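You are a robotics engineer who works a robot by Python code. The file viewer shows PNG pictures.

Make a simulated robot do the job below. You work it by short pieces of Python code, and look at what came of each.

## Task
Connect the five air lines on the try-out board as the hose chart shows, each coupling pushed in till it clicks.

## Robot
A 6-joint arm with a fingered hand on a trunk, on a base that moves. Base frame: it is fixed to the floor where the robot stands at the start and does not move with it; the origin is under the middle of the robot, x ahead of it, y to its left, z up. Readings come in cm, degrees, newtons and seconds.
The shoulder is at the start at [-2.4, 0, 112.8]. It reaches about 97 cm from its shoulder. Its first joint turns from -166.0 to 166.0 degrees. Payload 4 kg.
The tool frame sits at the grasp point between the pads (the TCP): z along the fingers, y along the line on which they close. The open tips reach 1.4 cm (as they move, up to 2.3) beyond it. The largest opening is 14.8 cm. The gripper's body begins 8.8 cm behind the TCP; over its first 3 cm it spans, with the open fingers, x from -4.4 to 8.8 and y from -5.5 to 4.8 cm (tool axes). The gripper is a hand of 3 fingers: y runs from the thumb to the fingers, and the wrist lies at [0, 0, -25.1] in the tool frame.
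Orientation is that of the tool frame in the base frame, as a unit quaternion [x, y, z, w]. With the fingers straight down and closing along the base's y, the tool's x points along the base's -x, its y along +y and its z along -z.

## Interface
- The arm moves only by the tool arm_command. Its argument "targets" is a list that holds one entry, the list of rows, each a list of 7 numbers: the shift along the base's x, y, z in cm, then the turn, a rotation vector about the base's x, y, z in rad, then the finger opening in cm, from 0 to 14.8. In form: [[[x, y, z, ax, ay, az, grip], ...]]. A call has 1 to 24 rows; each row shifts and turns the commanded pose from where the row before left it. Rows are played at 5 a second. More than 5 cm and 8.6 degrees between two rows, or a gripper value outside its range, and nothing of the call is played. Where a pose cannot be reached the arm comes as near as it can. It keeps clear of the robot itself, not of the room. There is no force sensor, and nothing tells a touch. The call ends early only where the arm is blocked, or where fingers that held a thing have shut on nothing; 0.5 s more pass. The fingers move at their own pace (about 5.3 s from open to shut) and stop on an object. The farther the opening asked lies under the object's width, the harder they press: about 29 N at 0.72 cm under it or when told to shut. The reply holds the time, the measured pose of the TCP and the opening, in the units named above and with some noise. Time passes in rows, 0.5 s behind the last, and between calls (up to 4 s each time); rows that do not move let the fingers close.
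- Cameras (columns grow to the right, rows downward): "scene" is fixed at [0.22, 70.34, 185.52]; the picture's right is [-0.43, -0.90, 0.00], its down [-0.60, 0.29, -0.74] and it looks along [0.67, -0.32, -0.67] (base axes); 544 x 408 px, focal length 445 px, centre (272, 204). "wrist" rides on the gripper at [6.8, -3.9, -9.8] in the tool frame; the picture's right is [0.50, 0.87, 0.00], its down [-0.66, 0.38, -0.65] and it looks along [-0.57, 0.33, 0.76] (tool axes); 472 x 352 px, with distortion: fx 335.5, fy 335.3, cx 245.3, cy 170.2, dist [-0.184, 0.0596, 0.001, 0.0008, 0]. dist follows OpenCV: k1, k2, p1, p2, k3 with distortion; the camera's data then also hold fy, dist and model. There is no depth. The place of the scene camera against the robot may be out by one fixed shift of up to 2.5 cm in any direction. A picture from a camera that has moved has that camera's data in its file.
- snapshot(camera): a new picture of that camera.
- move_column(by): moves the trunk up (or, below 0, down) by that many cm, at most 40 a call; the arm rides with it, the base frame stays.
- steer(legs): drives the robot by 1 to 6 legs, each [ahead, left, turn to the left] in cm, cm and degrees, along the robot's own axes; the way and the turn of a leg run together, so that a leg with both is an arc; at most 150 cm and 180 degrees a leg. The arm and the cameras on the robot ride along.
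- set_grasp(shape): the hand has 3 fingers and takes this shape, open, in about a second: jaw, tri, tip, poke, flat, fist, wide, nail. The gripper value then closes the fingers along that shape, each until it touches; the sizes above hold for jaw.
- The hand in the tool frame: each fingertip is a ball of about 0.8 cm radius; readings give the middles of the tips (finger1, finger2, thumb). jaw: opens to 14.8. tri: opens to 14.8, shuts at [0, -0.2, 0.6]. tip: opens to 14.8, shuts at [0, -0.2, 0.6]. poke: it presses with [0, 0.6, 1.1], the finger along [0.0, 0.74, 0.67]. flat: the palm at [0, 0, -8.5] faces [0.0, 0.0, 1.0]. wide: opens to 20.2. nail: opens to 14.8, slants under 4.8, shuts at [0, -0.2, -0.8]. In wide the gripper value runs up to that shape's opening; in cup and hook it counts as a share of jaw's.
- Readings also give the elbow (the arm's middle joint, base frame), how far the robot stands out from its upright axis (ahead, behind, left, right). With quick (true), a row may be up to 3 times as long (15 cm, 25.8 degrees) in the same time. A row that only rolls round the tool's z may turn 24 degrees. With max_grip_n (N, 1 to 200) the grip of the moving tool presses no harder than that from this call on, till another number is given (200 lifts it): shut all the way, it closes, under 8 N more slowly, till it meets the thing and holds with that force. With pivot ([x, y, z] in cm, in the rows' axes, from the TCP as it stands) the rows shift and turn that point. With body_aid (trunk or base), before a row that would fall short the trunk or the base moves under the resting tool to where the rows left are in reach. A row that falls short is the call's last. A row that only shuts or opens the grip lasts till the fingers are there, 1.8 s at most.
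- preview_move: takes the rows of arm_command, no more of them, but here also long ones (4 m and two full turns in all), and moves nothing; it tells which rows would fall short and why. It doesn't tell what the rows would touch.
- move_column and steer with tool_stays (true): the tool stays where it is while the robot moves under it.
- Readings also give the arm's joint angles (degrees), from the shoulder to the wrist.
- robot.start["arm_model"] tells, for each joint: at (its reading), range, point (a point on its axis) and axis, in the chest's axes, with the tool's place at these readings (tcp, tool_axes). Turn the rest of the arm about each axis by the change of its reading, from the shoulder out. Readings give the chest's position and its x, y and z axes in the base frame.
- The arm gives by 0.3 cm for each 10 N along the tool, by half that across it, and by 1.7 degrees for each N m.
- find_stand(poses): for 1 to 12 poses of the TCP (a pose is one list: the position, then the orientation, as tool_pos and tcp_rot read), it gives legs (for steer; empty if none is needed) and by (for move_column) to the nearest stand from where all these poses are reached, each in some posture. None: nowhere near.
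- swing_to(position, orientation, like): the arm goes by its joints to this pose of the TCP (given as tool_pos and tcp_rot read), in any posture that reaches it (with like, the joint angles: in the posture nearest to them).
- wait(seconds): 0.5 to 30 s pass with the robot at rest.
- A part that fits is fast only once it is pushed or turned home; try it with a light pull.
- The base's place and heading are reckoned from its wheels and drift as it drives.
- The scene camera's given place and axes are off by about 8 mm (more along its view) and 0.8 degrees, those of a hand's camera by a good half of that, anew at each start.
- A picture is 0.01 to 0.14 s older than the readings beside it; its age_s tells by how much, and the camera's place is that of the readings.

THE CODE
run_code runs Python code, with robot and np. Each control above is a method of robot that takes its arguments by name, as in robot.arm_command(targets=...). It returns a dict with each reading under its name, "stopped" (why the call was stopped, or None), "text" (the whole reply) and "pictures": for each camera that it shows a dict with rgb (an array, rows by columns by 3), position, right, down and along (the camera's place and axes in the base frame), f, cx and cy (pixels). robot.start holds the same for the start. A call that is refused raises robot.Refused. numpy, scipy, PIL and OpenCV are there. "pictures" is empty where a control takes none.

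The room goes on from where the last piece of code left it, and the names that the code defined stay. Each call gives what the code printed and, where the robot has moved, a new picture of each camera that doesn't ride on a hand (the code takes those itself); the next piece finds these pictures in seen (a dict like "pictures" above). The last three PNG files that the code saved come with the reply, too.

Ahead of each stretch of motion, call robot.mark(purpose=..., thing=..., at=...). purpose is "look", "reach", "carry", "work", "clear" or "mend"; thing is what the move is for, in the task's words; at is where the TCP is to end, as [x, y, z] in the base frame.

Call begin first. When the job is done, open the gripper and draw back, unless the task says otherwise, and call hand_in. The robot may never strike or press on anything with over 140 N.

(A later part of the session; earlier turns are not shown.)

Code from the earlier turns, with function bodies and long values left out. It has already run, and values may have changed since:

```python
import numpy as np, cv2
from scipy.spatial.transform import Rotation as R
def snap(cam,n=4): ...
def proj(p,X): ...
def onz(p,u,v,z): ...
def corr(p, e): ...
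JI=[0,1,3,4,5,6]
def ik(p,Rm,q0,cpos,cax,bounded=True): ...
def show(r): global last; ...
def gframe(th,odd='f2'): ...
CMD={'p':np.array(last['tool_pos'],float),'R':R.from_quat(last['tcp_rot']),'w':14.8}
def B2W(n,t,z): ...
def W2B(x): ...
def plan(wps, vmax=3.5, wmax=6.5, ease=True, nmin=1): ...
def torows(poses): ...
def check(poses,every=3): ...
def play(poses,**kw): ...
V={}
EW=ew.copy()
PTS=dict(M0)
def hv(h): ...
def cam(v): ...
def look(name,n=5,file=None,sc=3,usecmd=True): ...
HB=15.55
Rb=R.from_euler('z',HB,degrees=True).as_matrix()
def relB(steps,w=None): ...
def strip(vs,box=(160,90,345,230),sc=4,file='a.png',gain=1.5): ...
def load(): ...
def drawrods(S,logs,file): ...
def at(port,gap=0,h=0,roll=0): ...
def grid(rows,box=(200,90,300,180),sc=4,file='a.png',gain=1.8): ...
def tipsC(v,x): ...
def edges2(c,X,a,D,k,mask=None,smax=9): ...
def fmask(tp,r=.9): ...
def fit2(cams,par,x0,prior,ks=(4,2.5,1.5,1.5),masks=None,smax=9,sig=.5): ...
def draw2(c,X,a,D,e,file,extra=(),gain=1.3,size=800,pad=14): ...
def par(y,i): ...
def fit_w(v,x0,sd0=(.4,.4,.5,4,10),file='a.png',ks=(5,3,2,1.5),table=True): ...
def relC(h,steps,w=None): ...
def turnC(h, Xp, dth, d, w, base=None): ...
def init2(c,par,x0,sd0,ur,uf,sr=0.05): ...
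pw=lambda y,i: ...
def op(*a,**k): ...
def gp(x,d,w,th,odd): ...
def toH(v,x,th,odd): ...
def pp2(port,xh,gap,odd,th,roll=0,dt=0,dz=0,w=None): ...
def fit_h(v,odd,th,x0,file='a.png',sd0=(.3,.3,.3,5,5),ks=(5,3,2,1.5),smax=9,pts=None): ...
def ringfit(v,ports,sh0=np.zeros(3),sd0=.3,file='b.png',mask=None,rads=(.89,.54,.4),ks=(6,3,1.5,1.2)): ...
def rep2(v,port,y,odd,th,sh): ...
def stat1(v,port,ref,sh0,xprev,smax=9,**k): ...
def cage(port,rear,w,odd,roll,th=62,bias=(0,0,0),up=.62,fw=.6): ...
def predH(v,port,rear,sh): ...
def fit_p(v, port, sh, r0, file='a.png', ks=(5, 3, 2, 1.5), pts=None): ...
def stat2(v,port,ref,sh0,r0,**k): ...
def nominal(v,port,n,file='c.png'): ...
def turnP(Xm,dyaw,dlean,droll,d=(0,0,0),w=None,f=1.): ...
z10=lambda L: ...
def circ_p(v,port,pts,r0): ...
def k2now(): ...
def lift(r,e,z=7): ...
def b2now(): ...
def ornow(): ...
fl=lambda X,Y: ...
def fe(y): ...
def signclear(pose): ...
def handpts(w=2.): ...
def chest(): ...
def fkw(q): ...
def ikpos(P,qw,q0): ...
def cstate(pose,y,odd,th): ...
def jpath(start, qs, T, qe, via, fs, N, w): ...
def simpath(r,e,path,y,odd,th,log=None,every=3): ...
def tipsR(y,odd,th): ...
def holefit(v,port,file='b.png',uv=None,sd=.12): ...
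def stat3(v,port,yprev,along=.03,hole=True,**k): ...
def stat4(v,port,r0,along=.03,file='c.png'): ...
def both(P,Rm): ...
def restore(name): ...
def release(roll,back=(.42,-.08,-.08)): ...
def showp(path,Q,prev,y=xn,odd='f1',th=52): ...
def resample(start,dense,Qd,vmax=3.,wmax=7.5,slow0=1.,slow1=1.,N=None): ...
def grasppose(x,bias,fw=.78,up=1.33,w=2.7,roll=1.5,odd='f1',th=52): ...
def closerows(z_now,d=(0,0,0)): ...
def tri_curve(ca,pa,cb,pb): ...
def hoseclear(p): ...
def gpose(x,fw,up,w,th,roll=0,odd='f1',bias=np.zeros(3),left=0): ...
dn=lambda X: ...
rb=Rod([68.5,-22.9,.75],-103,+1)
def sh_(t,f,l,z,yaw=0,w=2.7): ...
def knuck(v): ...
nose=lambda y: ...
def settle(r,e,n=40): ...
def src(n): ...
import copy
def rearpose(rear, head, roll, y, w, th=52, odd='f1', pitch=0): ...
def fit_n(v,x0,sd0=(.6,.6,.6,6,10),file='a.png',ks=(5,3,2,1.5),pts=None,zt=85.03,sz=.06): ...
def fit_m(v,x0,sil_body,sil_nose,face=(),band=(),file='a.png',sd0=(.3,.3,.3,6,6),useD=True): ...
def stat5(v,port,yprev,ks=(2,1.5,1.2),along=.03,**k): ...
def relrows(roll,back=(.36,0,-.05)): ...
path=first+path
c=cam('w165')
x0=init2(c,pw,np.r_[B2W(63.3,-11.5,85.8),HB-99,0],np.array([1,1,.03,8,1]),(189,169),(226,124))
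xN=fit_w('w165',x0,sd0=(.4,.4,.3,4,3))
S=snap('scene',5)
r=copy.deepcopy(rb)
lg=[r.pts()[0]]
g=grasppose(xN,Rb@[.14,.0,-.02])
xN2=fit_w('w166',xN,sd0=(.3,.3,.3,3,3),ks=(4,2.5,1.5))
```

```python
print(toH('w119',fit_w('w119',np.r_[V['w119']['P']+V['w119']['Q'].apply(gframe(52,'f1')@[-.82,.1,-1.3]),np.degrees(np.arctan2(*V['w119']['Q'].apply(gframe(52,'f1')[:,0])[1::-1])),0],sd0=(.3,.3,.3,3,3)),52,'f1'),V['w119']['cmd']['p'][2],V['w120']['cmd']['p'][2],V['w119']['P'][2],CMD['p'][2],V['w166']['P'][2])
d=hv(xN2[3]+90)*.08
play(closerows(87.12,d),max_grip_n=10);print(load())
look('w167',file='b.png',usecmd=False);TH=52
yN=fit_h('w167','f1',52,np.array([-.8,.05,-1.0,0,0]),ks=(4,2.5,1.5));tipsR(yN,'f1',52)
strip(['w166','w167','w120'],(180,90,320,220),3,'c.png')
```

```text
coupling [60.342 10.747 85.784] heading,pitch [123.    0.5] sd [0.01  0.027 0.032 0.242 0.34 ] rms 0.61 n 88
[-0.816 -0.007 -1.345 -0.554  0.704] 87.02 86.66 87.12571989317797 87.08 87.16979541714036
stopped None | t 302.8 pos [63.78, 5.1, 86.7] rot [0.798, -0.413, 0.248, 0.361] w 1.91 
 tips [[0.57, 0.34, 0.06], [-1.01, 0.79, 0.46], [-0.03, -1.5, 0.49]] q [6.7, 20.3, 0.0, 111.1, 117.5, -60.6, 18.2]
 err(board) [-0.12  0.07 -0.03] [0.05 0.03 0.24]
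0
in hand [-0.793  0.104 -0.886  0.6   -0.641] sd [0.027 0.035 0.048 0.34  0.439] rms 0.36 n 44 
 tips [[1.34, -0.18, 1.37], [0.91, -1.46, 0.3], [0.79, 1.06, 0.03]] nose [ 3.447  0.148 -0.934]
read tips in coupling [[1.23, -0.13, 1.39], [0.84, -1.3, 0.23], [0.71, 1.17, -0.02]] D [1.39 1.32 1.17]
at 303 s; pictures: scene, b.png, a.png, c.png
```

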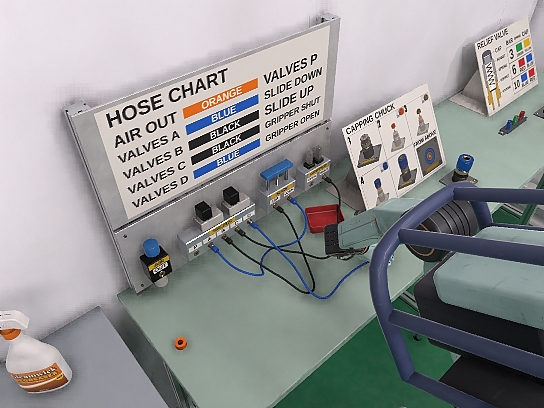

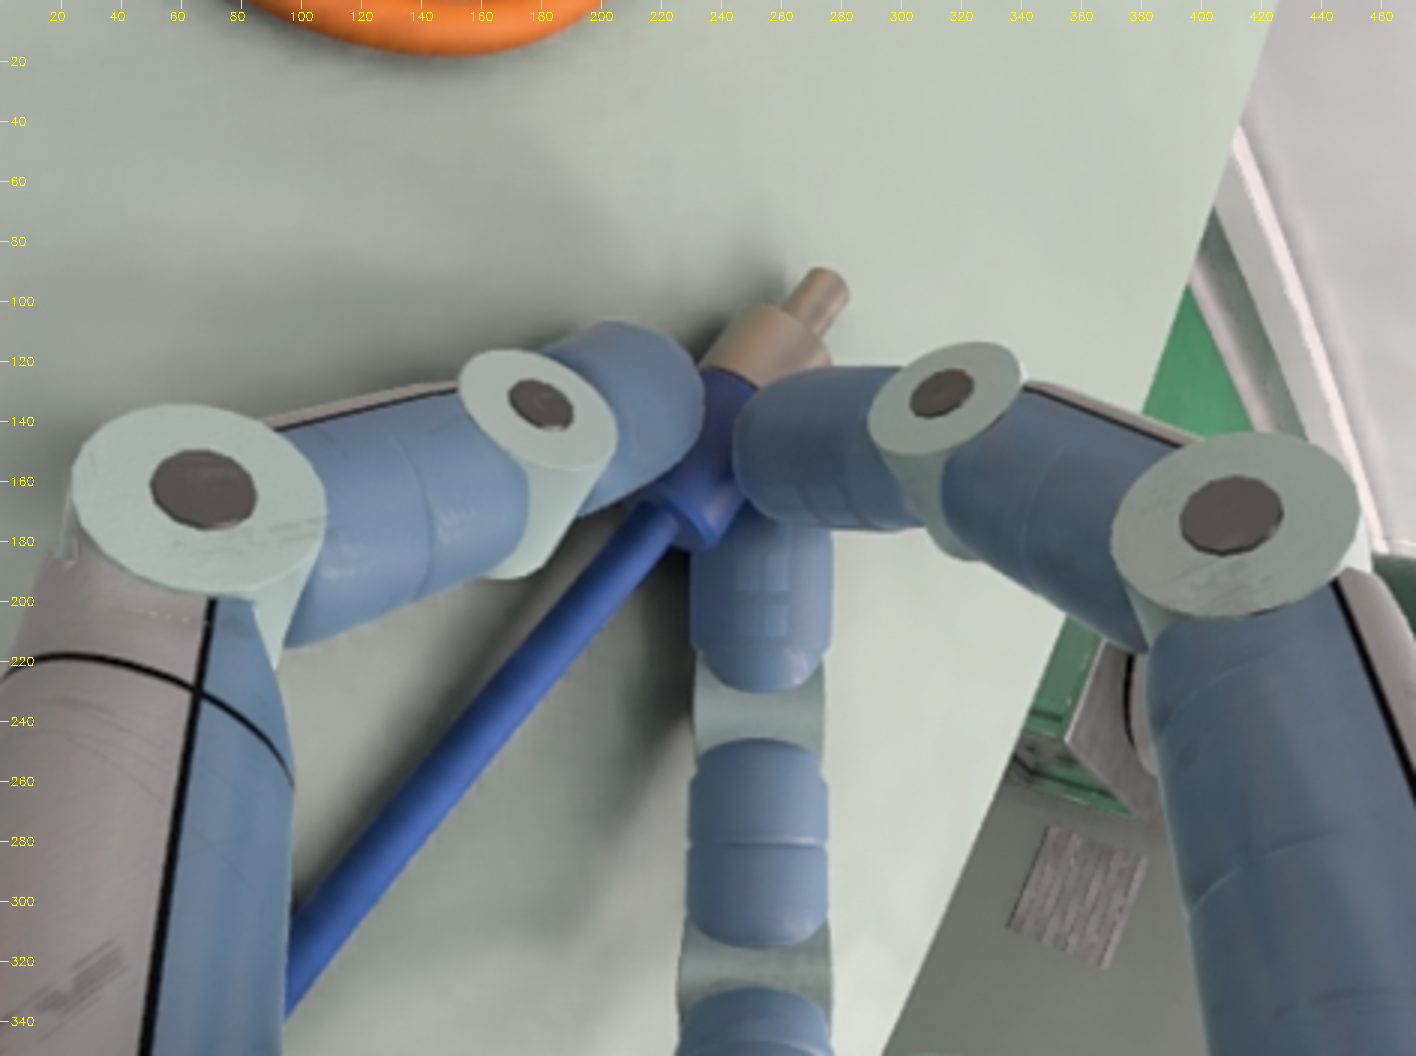

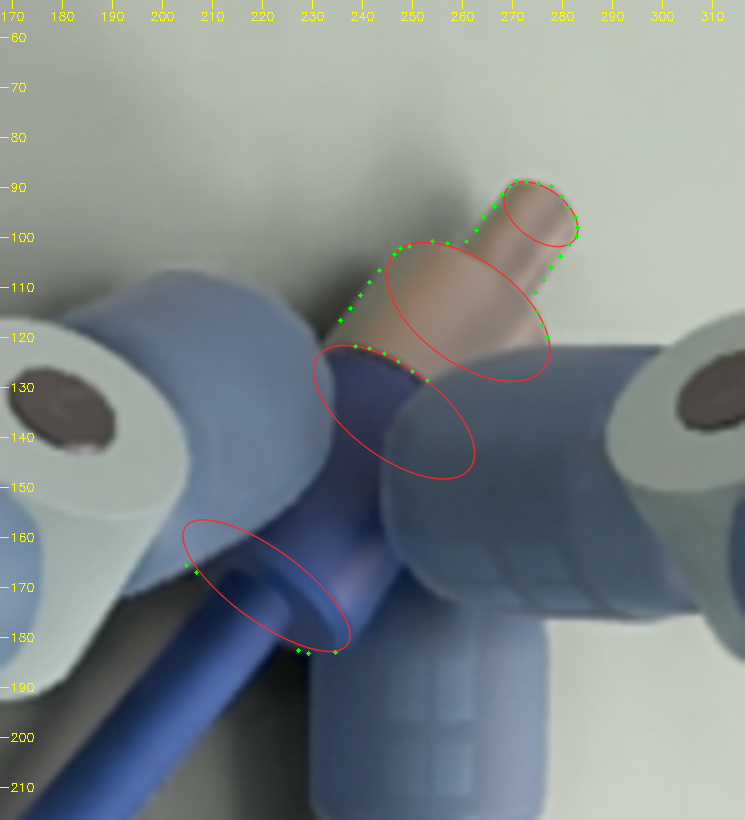

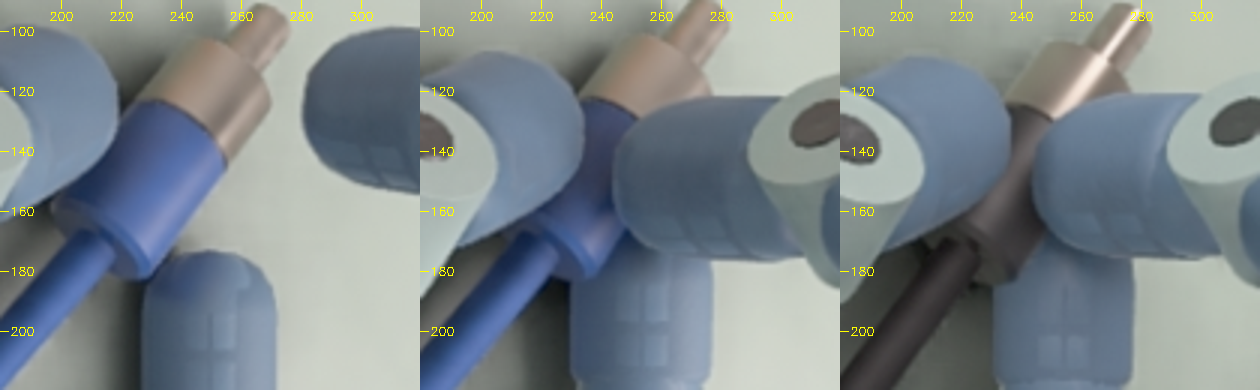

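```python
for k in ['w%d'%i for i in range(101,112)]:
    if k in V: r_=V[k]['read'];print(k,r_['clock'],W2B(np.array(r_['tool_pos'])).round(2),r_['width'],V[k]['cmd']['w'],round((r_['chest axes'][0][2]+.2044)*1e4))
yN=np.array([-.72,0,-1.05,0,0.])
t_=pp2('OPEN',yN,1.4,'f1',52,-35);T=(t_[0],R.from_matrix(t_[1]),1.4)
cpos,cax=chest();qs=np.array(last['joint angles'])[JI];qq=both(T[0],t_[1]);print(W2B(T[0]),qs,qq);qe=qq[1]
first=relB([(0,0,-.1),(0,0,.35),(0,0,.7)]);cur=first[-1];qs,_=ik(cur[0],cur[1].as_matrix(),qs,cpos,cax)
dense,Qd=jpath(cur,qs,T,qe,[(64.2,-12.1,92),(72,-10.8,97.5),(81,-9.4,98),(85.8,-8.9,96.3)],[(.15,.05),(.42,.4),(.7,.8),(.9,.98)],100,1.4)
path,Q=resample(cur,dense,Qd,3.,7.5,1.2,.6)
showp(path,Q,cur,yN,'f1',52);path=first+path;print(len(path))
r=copy.deepcopy(rb);simpath(r,1,path,yN,'f1',52,None,2)
print(robot.preview_move(targets=[torows(path[:24])])['text'][:100])
```

```text
w101 180.9 [64.57 14.1  86.79] 1.94 1.4 3
w102 181.6 [64.59 14.18 86.78] 2.12 2.27 1
w103 182.3 [64.69 14.2  86.98] 2.71 2.62 0
w104 183.4 [64.67 14.15 87.17] 2.98 3.0 0
w105 185.4 [64.78 14.24 86.79] 1.93 1.4 1
w106 190.5 [ 86.23 -13.46  94.63] 1.61 1.4 -1
w107 191.6 [ 87.97 -13.96  94.78] 1.62 1.4 -1
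w108 192.7 [ 88.59 -14.02  94.79] 1.68 1.4 1
w109 193.7 [ 89.22 -13.99  95.06] 1.76 1.4 6
w110 194.7 [ 89.48 -14.    94.8 ] 1.78 1.1 14
w111 195.8 [ 89.93 -13.98  94.97] 1.72 1.0 18
[87.281 -8.869 95.067] [  6.7  20.3 111.1 117.5 -60.6  18.2] (array([  16.,   19.,  103., -153.,   13.,  179.]), array([ 16.,  19., 103.,  27., -13.,  -1.]))
[ 63.3 -11.5  88.1] [-99.   0.   3.] [  7.  17. 111. 118. -61.  17.] sign 11.5 zmin 87.5 step 1.5 1.7
[ 64.  -11.4  90.3] [-95.   1.   5.] [  6.  14. 113. 115. -59.  16.] sign 11.7 zmin 89.6 step 2.3 4.2
[ 65.4 -11.3  92.4] [-88.   3.   6.] [  6.  11. 115. 109. -57.  15.] sign 11.8 zmin 91.7 step 2.5 7.2
[ 66.7 -11.1  93.7] [-81.   4.   5.] [  6.   9. 117. 104. -54.  14.] sign 11.5 zmin 93.0 step 2.0 7.4
[ 68.1 -10.9  94.8] [-74.   6.   4.] [  6.   8. 118.  98. -50.  13.] sign 11.1 zmin 94.1 step 1.8 7.4
[ 69.5 -10.7  95.6] [-67.   8.   2.] [  6.   7. 119.  91. -47.  12.] sign 10.6 zmin 95.0 step 1.7 7.4
[ 70.9 -10.5  96.2] [-60.   9.  -0.] [  7.   6. 120.  85. -44.  10.] sign 10.1 zmin 95.6 step 1.7 7.4
[ 72.4 -10.3  96.4] [-52.  10.  -3.] [  8.   6. 120.  79. -40.   9.] sign 9.4 zmin 95.8 step 1.6 7.4
[ 73.9 -10.1  96.6] [-45.  11.  -7.] [  9.   7. 120.  72. -37.   8.] sign 8.7 zmin 95.9 step 1.6 7.4
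[ 75.4 -10.   96.7] [-38.  11. -11.] [ 10.   7. 119.  66. -33.   7.] sign 8.1 zmin 95.9 step 1.6 7.4
[76.9 -9.9 96.8] [-31.  10. -15.] [ 11.   8. 118.  59. -30.   5.] sign 7.5 zmin 95.7 step 1.6 7.4
[78.5 -9.7 96.9] [-24.   9. -19.] [ 13.   9. 116.  52. -26.   4.] sign 7.0 zmin 95.5 step 1.7 7.4
[80.2 -9.6 96.9] [-18.   8. -23.] [ 14.  10. 114.  46. -23.   3.] sign 6.8 zmin 95.4 step 1.7 7.4
[81.8 -9.6 96.8] [-11.   6. -27.] [ 15.  12. 111.  39. -20.   1.] sign 6.7 zmin 95.0 step 1.7 7.4
[83.5 -9.5 96.2] [ -6.   3. -31.] [ 15.  14. 108.  33. -16.   0.] sign 6.4 zmin 94.3 step 1.8 7.4
[85.1 -9.5 95.4] [ -2.   1. -34.] [ 16.  16. 105.  29. -14.  -1.] sign 5.8 zmin 93.5 step 1.8 5.2
[86.  -9.5 94.7] [ -0.   0. -35.] [ 16.  18. 104.  27. -13.  -1.] sign 5.4 zmin 92.9 step 1.2 1.8
[86.6 -9.5 94.2] [  0.  -0. -35.] [ 16.  19. 103.  27. -13.  -1.] sign 5.3 zmin 92.3 step 0.7 0.3
21
1 [ 63. -12.   1.] [-100.    0.    1.] F [-0.19  0.13 -0.36] M [ 0.   0.3 -0.1] | far [89. 15.  9.] 0
3 [ 63. -12.   3.] [-99.   0.   3.] F [-0.3   0.09 -0.43] M [ 0.1 -0.5  0. ] | far [89. 15.  9.] 0
5 [ 65. -11.   7.] [-88.   3.   6.] F [-0.26  0.12 -0.53] M [ 0.2 -1.7 -0.6] | far [89. 15.  9.] 0
7 [ 68. -11.  10.] [-74.   6.   4.] F [-0.23  0.19 -0.55] M [ 0.2 -2.1 -1.5] | far [89. 15.  9.] 0
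9 [ 71. -10.  11.] [-60.   9.  -0.] F [-0.19  0.27 -0.54] M [ 0.2 -2.1 -2.4] | far [89. 15.  9.] 0
11 [ 74. -10.  12.] [-45.  11.  -7.] F [-0.14  0.36 -0.51] M [ 0.2 -1.9 -3.3] | far [89. 15.  9.] 0
13 [ 77. -10.  12.] [-31.  10. -15.] F [-0.08  0.45 -0.46] M [ 0.3 -1.6 -4.1] | far [89. 15.  9.] 0
15 [ 80. -10.  12.] [-18.   8. -23.] F [-0.01  0.53 -0.4 ] M [ 0.4 -1.2 -4.8] | far [89. 15.  9.] 0
17 [84. -9. 11.] [ -6.   3. -31.] F [ 0.07  0.59 -0.32] M [ 0.5 -0.4 -5.5] | far [89. 15.  9.] 0
19 [86. -9. 10.] [ -0.   0. -35.] F [ 0.09  0.61 -0.26] M [ 0.6  0.1 -5.5] | far [89. 15.  9.] 0
20 [87. -9.  9.] [  0.  -0. -35.] F [ 0.08  0.61 -0.25] M [ 0.6  0.2 -5.4] | far [89. 15.  9.] 0
every row is in reach
fingertips at the last pose, as now bent (base frame): [[86.7, 15.2, 95.4], [8
at 303 s; pictures: scene
```

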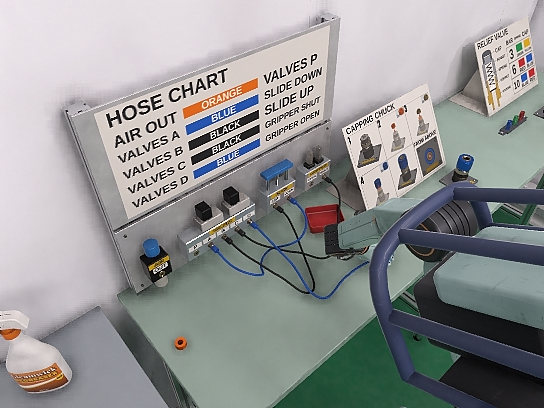

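```python
robot.mark(purpose='carry',thing='second blue air line coupling to GRIPPER OPEN',at=path[-1][0].round(1).tolist())
play(path);print(load());rb3=r
look('w168',file='c.png',usecmd=False);yN=fit_h('w168','f1',52,yN);tipsR(yN,'f1',52)
sh,ry=holefit('w168','OPEN');sh=sh+.03*ry;V['w168']['sh']=sh;rep2('w168','OPEN',yN,'f1',52,sh)
```

```text
stopped None | t 307.5 pos [86.27, 14.73, 94.95] rot [0.737, 0.456, 0.38, 0.322] w 1.83 
 tips [[0.61, 0.4, 0.25], [-1.25, 0.69, 0.51], [-0.03, -1.5, 0.49]] q [15.6, 18.5, 0.0, 103.0, 26.3, -13.4, -0.5]
 err(board) [-0.22 -0.07 -0.12] [-0.34  0.09  0.26]
1
in hand [-0.726  0.045 -1.194 -2.607 -1.533] sd [0.035 0.042 0.061 0.355 0.536] rms 0.59 n 45 
 tips [[1.2, -0.06, 1.71], [0.59, -1.32, 0.34], [0.43, 1.25, 0.31]] nose [ 3.508 -0.148 -1.307]
read tips in coupling [[1.33, -0.02, 1.65], [0.72, -1.24, 0.32], [0.57, 1.27, 0.3]] D [1.65 1.28 1.3 ]
hole px [293.4  77.5] shift [-0.156 -0.113 -0.081] ray [ 0.664 -0.703 -0.254]
nose [-1.421 -0.15  -0.166] rear [-5.656  0.055 -0.18 ] yaw,pitch [-2.8  0.2]
at 307 s; pictures: scene, c.png, a.png, b.png
```

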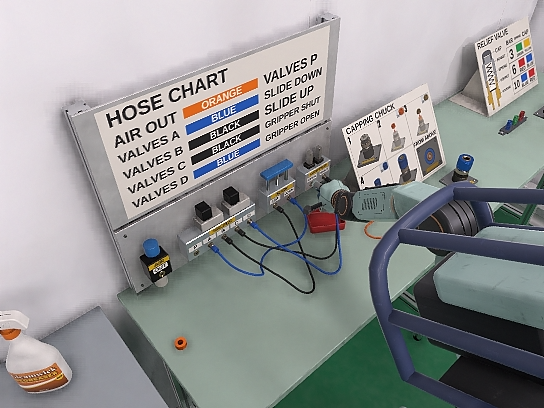

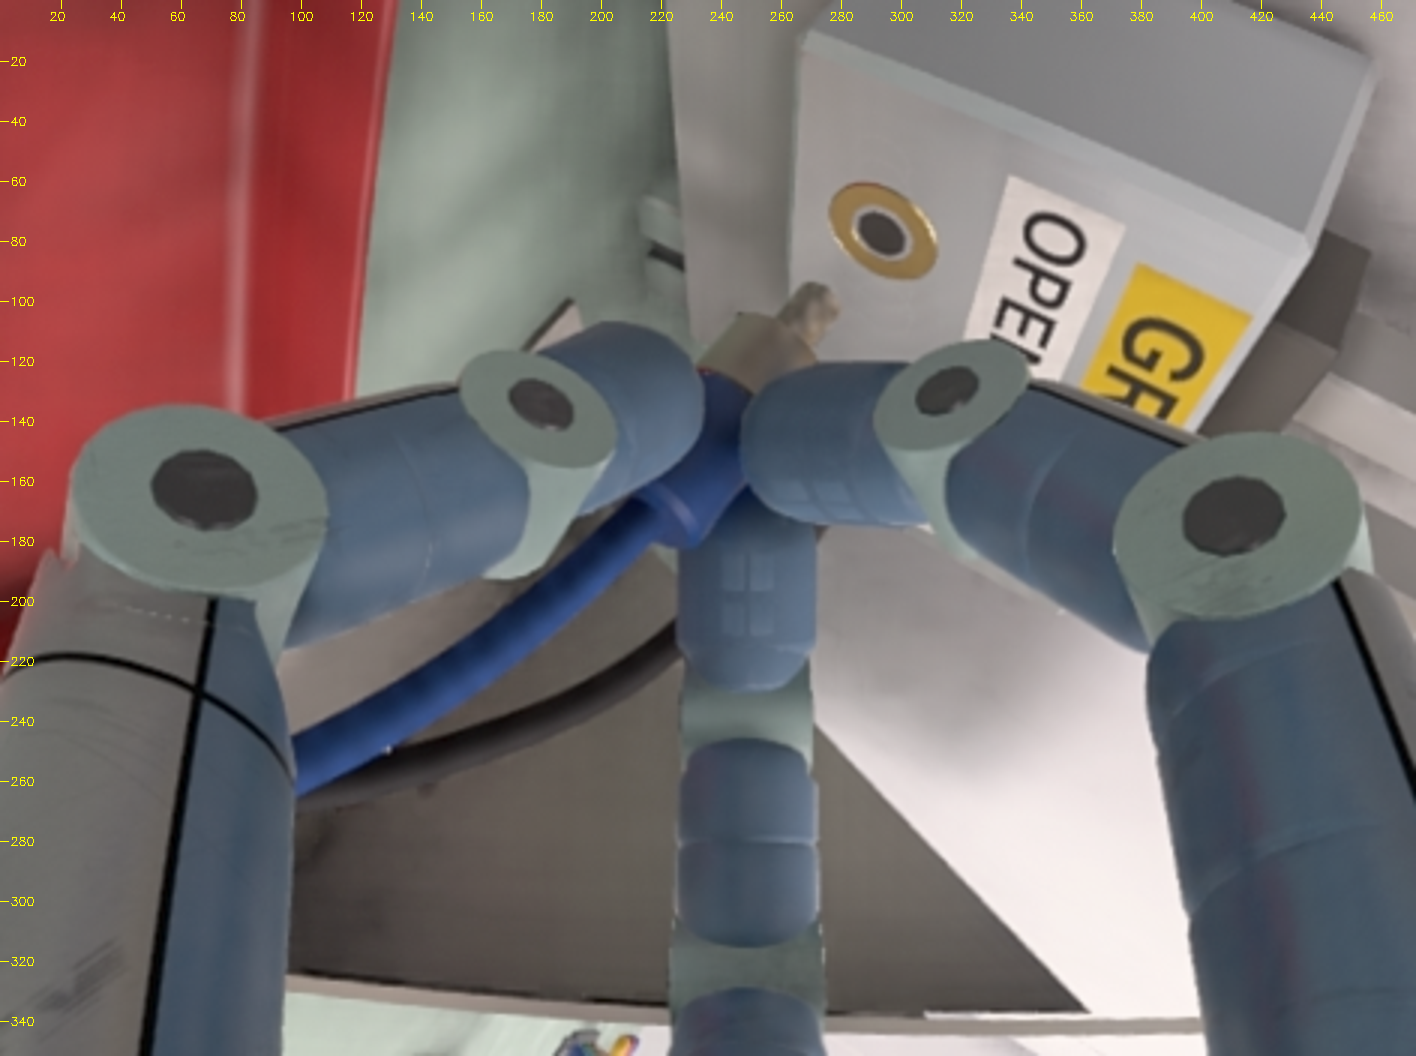

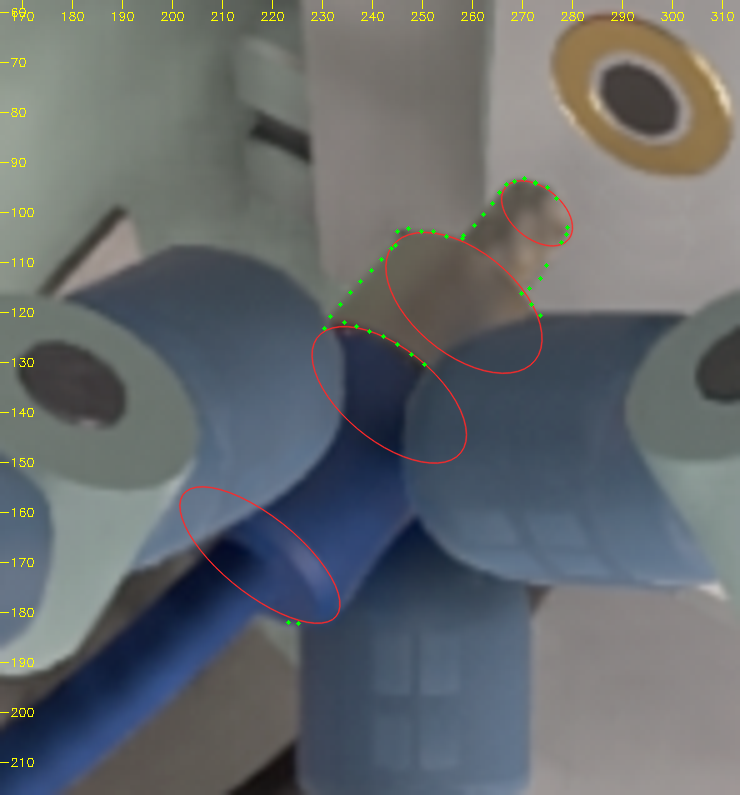

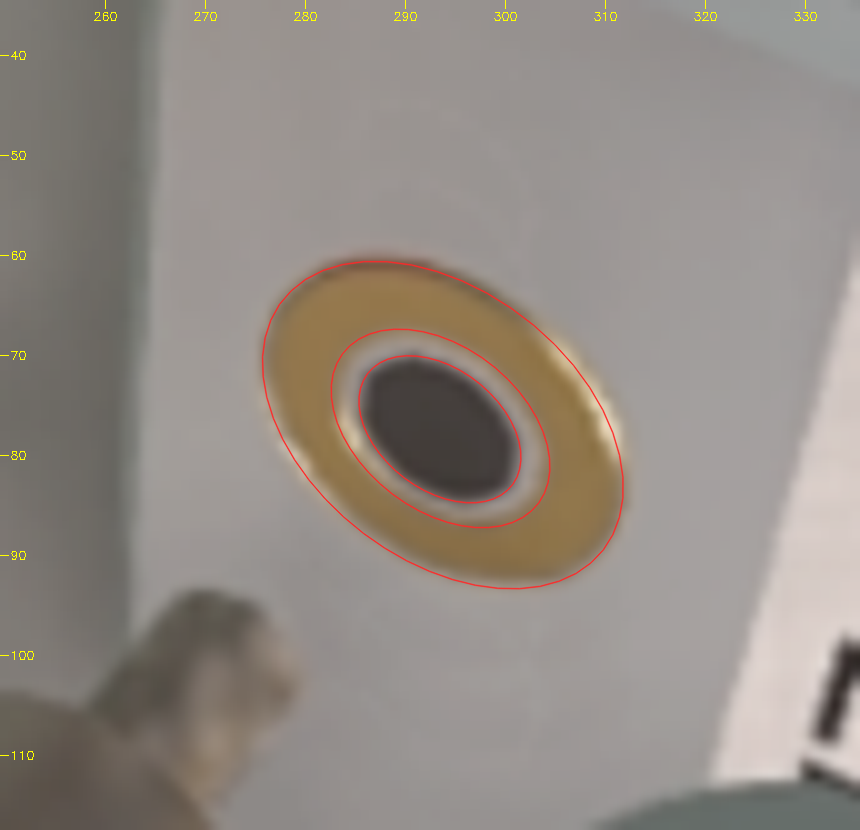

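```python
print(W2B(V['w168']['P']-CMD['p']))
t_=pp2('OPEN',yN,.42,'f1',52,-35);t_=(t_[0]+Rb@(sh+[.16,.05,.06]),t_[1],1.4)
path=plan([t_],vmax=.5,wmax=2.);check(path,1)
play(path);SH0=sh;REF='w168';SHR=sh
yN,e=stat5('w169','OPEN',yN,ks=(3,2,1.5))
```

```text
[-0.148 -0.026 -0.129]
0 tcp [87.5 -8.9 95.1] cam [82.1  1.9 98.7] wr [ 67.6  -0.3 107.8] q [ 16.  19. 102.  24. -13.   1.] e 0.0 dq 2
1 tcp [88.  -8.9 95.2] cam [82.3  1.7 98.8] wr [ 67.9  -0.8 107.9] q [ 16.  19. 101.  17. -12.   7.] e 0.0 dq 7
2 tcp [88.3 -8.9 95.2] cam [82.4  1.6 98.8] wr [ 68.1  -1.1 107.9] q [ 17.  20. 101.  13. -11.  10.] e 0.0 dq 4
stopped None | t 308.5 pos [87.34, 15.21, 95.26] rot [0.729, 0.472, 0.387, 0.31] w 1.82 
 tips [[0.61, 0.4, 0.25], [-1.25, 0.69, 0.51], [0.07, -1.61, 0.52]] q [16.6, 19.4, 0.0, 100.9, 13.7, -11.0, 10.3]
 err(board) [-0.04  0.11  0.08] [ 0.14  0.01 -0.2 ]
in hand [-0.75   0.091 -1.161 -2.908 -1.5  ] sd [0.028 0.034 0.058 0.338 0.499] rms 0.54 n 49 
 tips [[1.21, -0.07, 1.68], [0.61, -1.33, 0.32], [0.45, 1.32, 0.22]] nose [ 3.483 -0.124 -1.272]
face shift [0.024 0.16  0.133] corr 0.92 n 11227
sh [-0.027 -0.069  0.006]
nose [-0.546  0.118  0.023] rear [-4.786  0.152  0.014] yaw,pitch [-0.5  0.1]
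tcp-port [-4.059  0.777  1.014] actual-cmd [-0.119  0.176  0.043] load 0
read tips in coupling [[1.36, -0.06, 1.62], [0.76, -1.28, 0.29], [0.63, 1.37, 0.27]] D [1.62 1.31 1.4 ]
at 310 s; pictures: scene, a.png
```

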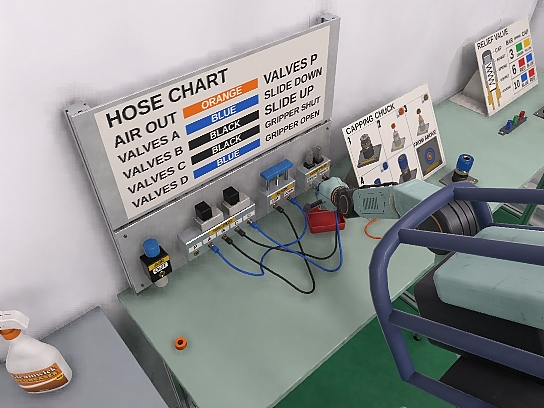

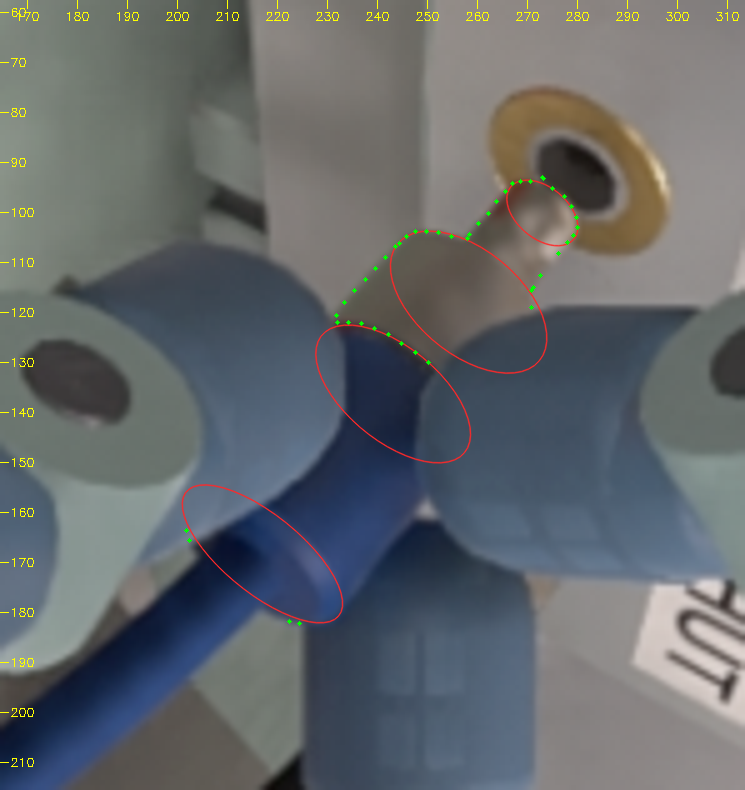

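```python
path=relB([(.16,-.06,-.01),(.2,0,0),(.2,0,0),(.18,0,0)])
robot.mark(purpose='work',thing='second blue air line coupling into GRIPPER OPEN',at=(path[-1][0]+Rb@[1.2,0,0]).round(1).tolist())
play(path)
y1,e=stat5('w170','OPEN',yN,smax=3.9,ks=(3,2,1.5));strip(['w169','w170','w108'],(215,70,305,160),5,'c.png')
```

```text
stopped None | t 310.8 pos [88.04, 15.26, 95.24] rot [0.729, 0.472, 0.387, 0.31] w 1.77 
 tips [[0.42, 0.31, 0.0], [-0.96, 0.72, 0.43], [-0.03, -1.53, 0.48]] q [16.4, 20.2, 0.0, 99.4, 15.7, -10.4, 8.3]
 err(board) [-0.09  0.03  0.07] [ 0.14  0.01 -0.2 ]
in hand [-0.741  0.065 -1.094 -2.433 -1.967] sd [0.041 0.056 0.074 0.724 0.996] rms 0.6 n 32 
 tips [[0.8, -0.12, 1.46], [0.62, -1.16, 0.49], [0.41, 1.26, 0.23]] nose [ 3.493 -0.115 -1.24 ]
face shift [0.156 0.14  0.104] corr 0.89 n 10219
sh [ 0.036 -0.014  0.008]
nose [0.209 0.047 0.036] rear [-4.031  0.069  0.077] yaw,pitch [-0.3 -0.5]
tcp-port [-3.315  0.679  1.007] actual-cmd [-0.114  0.137  0.045] load 1
read tips in coupling [[1.01, -0.08, 1.54], [0.82, -1.13, 0.49], [0.57, 1.27, 0.2]] D [1.54 1.23 1.29]
at 311 s; pictures: scene, a.png, c.png
```

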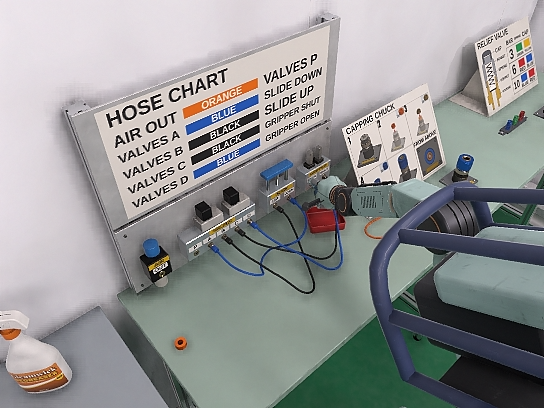

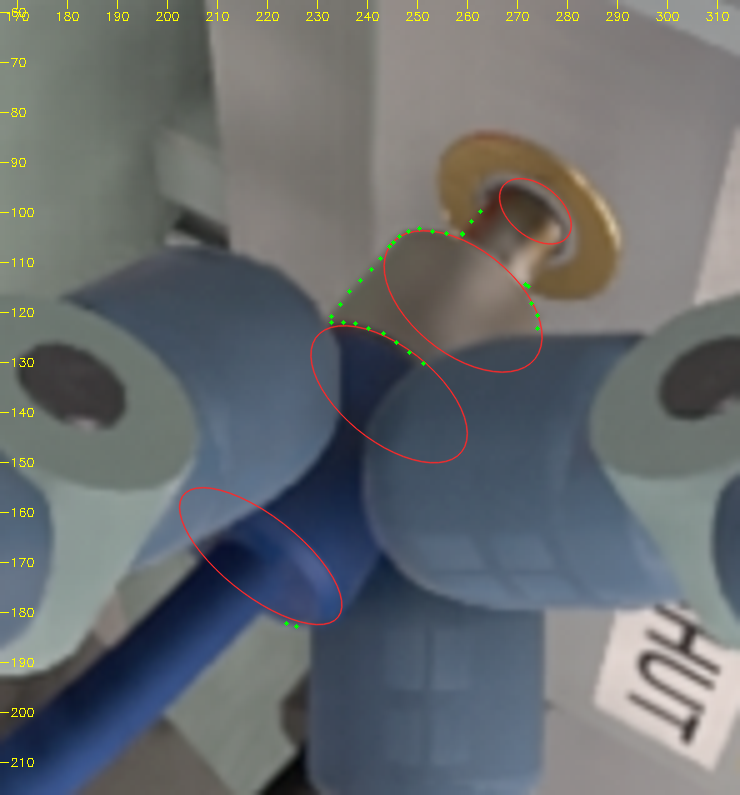

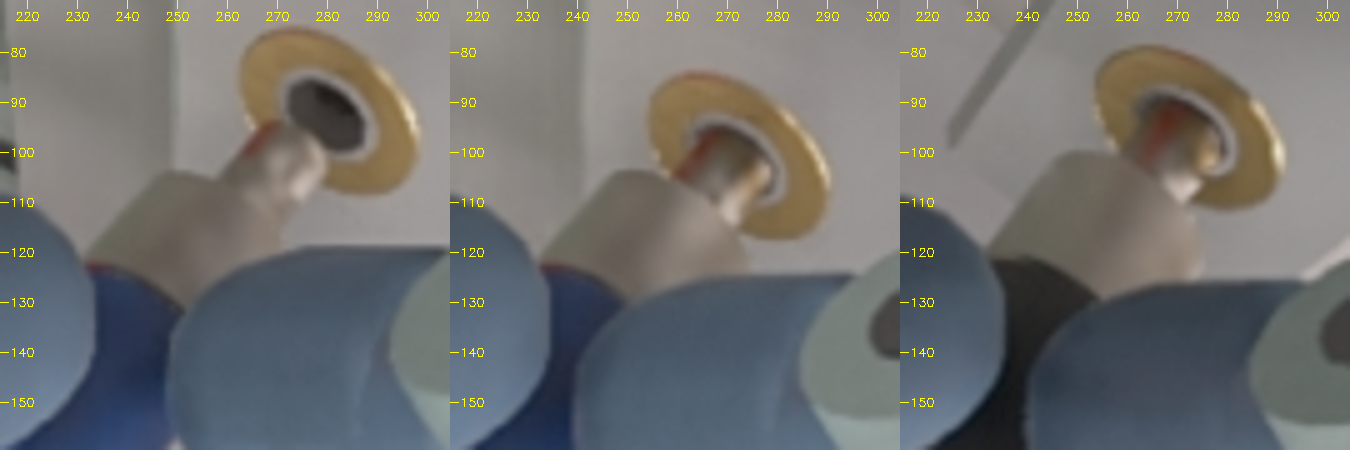

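```python
path=relB([(.22,-.01,-.03),(.22,-.01,-.03),(.22,-.02,-.05),(.2,-.02,-.05)])
play(path)
y1,e=stat5('w171','OPEN',y1,smax=3.3,ks=(3,2,1.5));strip(['w170','w171','w109','w110'],(215,70,305,160),4,'c.png')
```

```text
stopped None | t 312.0 pos [88.44, 15.31, 95.06] rot [0.729, 0.473, 0.386, 0.31] w 1.76 
 tips [[0.29, 0.17, 0.02], [-0.96, 0.72, 0.43], [-0.05, -1.56, 0.4]] q [16.2, 21.1, 0.0, 98.0, 17.8, -9.8, 6.3]
 err(board) [-0.55  0.03  0.05] [ 0.08  0.15 -0.16]
in hand [-0.894  0.162 -1.212 -4.223  2.236] sd [0.035 0.059 0.055 0.803 1.108] rms 0.31 n 24 
 tips [[1.01, -0.21, 1.45], [0.79, -1.25, 0.49], [0.5, 1.1, 0.33]] nose [ 3.331 -0.15  -1.047]
face shift [-0.046  0.073  0.071] corr 0.86 n 8813
sh [-0.13  -0.127 -0.044]
nose [0.569 0.134 0.111] rear [-3.661  0.086 -0.172] yaw,pitch [0.6 3.8]
tcp-port [-2.788  0.691  0.908] actual-cmd [-0.447  0.209  0.107] load 9
read tips in coupling [[1.18, -0.08, 1.42], [1.06, -1.19, 0.54], [0.63, 1.21, 0.29]] D [1.42 1.31 1.25]
at 312 s; pictures: scene, a.png, c.png
```

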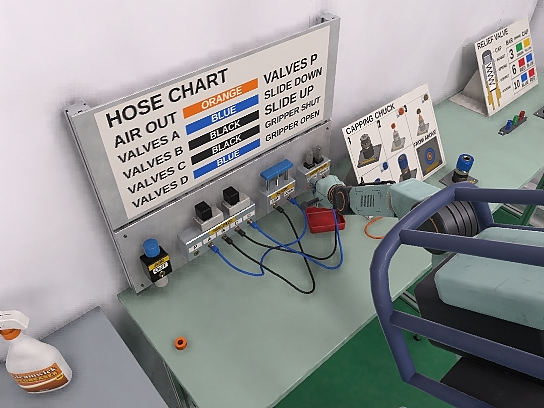

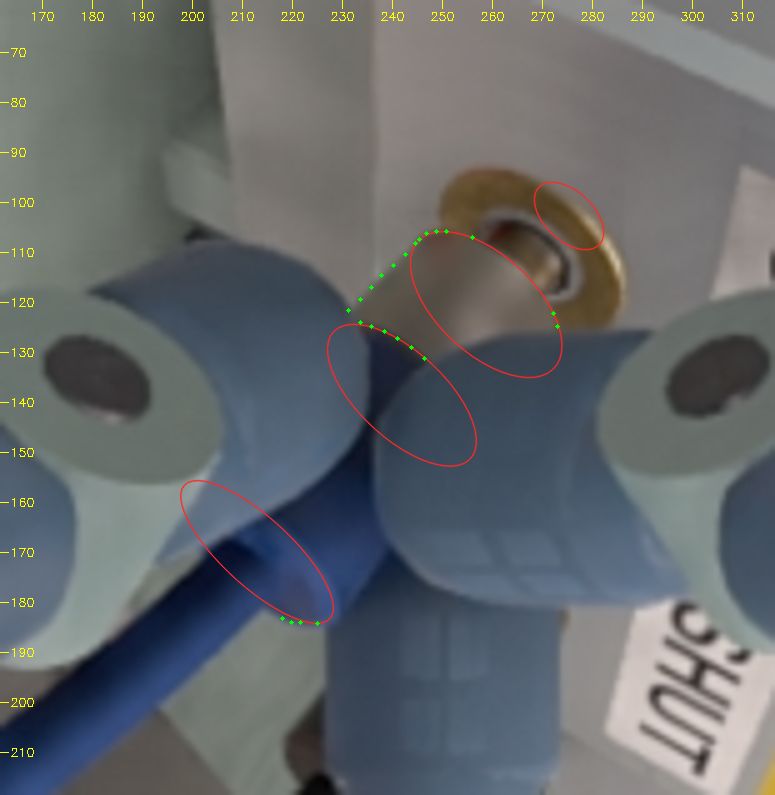

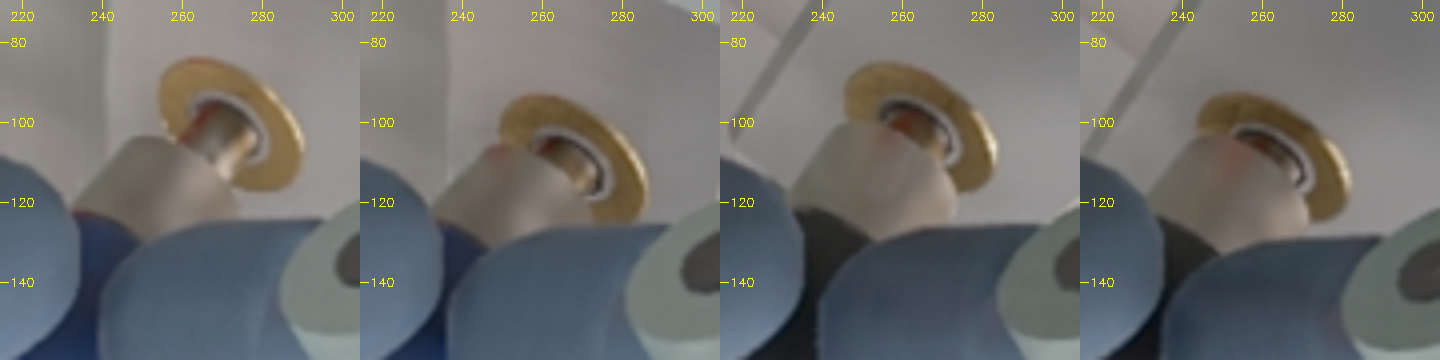

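```python
path=relB([(.17,-.02,0),(.17,-.02,0)])
play(path,max_grip_n=12)
y1,e=stat5('w172','OPEN',y1,smax=3.1,ks=(3,2,1.5));strip(['w171','w172','w110','w111','w112'],(215,70,305,160),3,'c.png')
```

```text
stopped None | t 312.6 pos [88.65, 15.18, 95.18] rot [0.73, 0.472, 0.386, 0.309] w 1.76 
 tips [[0.27, 0.1, 0.02], [-1.12, 0.58, 0.32], [-0.05, -1.56, 0.4]] q [16.2, 21.3, 0.0, 97.5, 18.9, -9.5, 5.3]
 err(board) [-0.73 -0.11  0.17] [ 0.25  0.16 -0.25]
in hand [-1.005  0.15  -1.287 -2.916  2.838] sd [0.04  0.075 0.059 1.037 1.232] rms 0.34 n 19 
 tips [[1.1, -0.11, 1.46], [0.82, -1.22, 0.45], [0.62, 1.15, 0.42]] nose [ 3.224 -0.065 -1.077]
face shift [ 0.005 -0.063  0.159] corr 0.81 n 9293
sh [-0.142 -0.184  0.076]
nose [0.683 0.053 0.061] rear [-3.547 -0.09  -0.202] yaw,pitch [1.9 3.6]
tcp-port [-2.563  0.568  0.932] actual-cmd [-0.562  0.127  0.131] load 13
read tips in coupling [[1.27, -0.04, 1.44], [0.93, -1.17, 0.51], [0.77, 1.22, 0.35]] D [1.44 1.27 1.27]
at 313 s; pictures: scene, a.png, c.png
```

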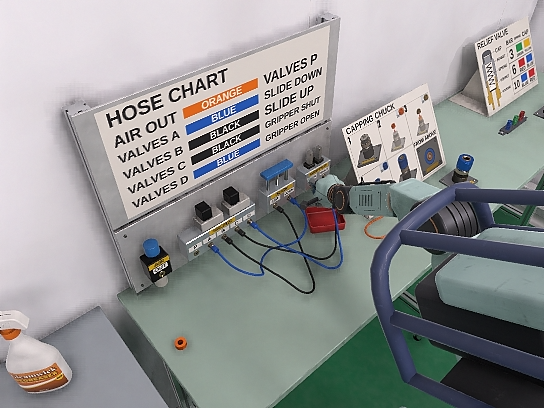

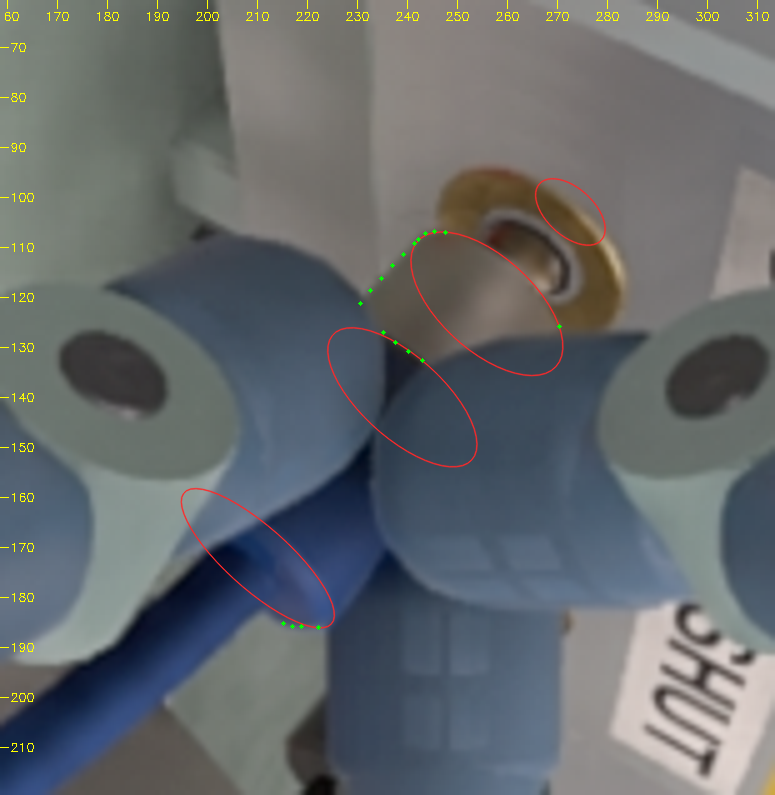

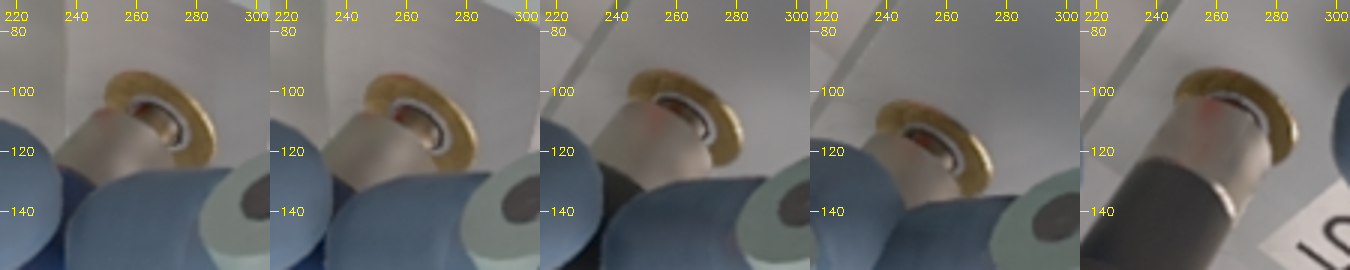

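```python
grid([['w171','w172'],['w109','w110']],(230,85,295,135),10,'c.png',1.7)
for v,port in (('w171','OPEN'),('w172','OPEN'),('w109','SHUT'),('w110','SHUT')):
    c=corr(V[v],EW);ry=W2B(PTS[port]-c['position']);d=np.linalg.norm(ry);print(v,ry/d,d,proj(c,np.array([PTS[port],PTS[port]-Rb[:,0]])).round(1).tolist())
for k in ['w%d'%i for i in range(20,101)]:
    if k in V and W2B(np.array(V[k]['read']['tool_pos']))[0]>88.4: r_=V[k]['read'];print(k,r_['clock'],W2B(np.array(r_['tool_pos'])).round(2),r_['width'],V[k]['cmd']['w'],round((r_['chest axes'][0][2]+.2044)*1e4))
```

```text
w171 [ 0.598 -0.746 -0.293] 13.924126423606898 [[269.6, 107.4], [256.8, 123.3]]
w172 [ 0.591 -0.745 -0.31 ] 13.703948158599179 [[264.2, 106.2], [251.0, 122.3]]
w109 [ 0.586 -0.808  0.057] 13.956383143438158 [[263.4, 101.0], [251.3, 117.7]]
w110 [ 0.571 -0.818  0.068] 13.79973784284636 [[262.8, 107.9], [250.6, 124.9]]
w20 31.2 [90.19 24.24 95.07] 2.03 1.2 21
w21 32.3 [89.86 24.29 95.18] 1.92 1.2 -7
w26 48.4 [89.38  5.48 95.29] 1.77 1.2 5
w27 49.0 [89.63  5.58 95.35] 1.81 1.2 7
w28 50.0 [89.97  5.46 95.39] 1.8 1.2 15
w29 52.3 [89.36  5.51 94.93] 2.16 1.2 2
w30 53.8 [90.14  5.49 95.09] 2.19 1.2 11
w31 55.0 [88.96  5.57 94.46] 3.18 3.2 0
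w32 56.7 [89.36  5.58 94.8 ] 2.04 1.2 3
w33 58.1 [90.08  5.51 95.12] 2.15 1.2 20
w34 59.2 [90.21  5.53 95.13] 2.2 1.0 25
w38 65.3 [88.41  5.56 94.99] 1.03 0.6 22
w39 66.2 [88.71  5.57 95.18] 0.99 0.6 15
w49 87.8 [89.51  0.1  95.19] 1.25 1.2 2
w60 115.7 [89.11  0.17 95.17] 1.62 1.2 1
w61 115.7 [89.11  0.17 95.17] 1.62 1.2 1
w62 116.8 [89.65  0.16 95.4 ] 1.26 1.2 1
w63 118.5 [88.94  0.16 95.13] 3.36 3.2 1
w69 131.7 [88.76 -0.17 94.88] 1.59 1.2 4
w70 132.7 [89.14 -0.24 94.89] 1.58 1.0 12
w71 133.5 [89.92 -0.22 94.88] 1.6 0.8 21
w72 134.6 [89.62 -0.22 94.96] 1.47 0.8 -10
w86 159.7 [88.82 29.04 95.33] 1.66 1.4 2
w87 160.9 [89.27 28.93 95.36] 1.7 1.4 5
w88 161.6 [89.45 28.87 95.33] 1.7 1.4 9
w89 163.5 [89.05 28.92 94.66] 2.67 2.8 0
w90 165.3 [89.5  28.8  94.66] 1.71 1.2 2
w91 166.9 [89.86 28.98 94.81] 1.87 0.8 25
w92 167.5 [89.93 28.98 94.72] 1.9 0.8 28
w93 168.1 [89.94 28.97 94.74] 1.9 0.8 23
w94 168.9 [90.02 28.96 94.99] 2.02 0.6 34
w95 170.0 [89.89 28.89 94.89] 1.92 1.0 9
w96 170.7 [89.74 29.03 94.71] 1.85 1.0 6
w97 171.9 [90.45 29.15 94.67] 1.85 1.0 19
w98 172.9 [90.18 29.02 94.57] 1.79 1.0 -7
at 313 s; pictures: c.png
```

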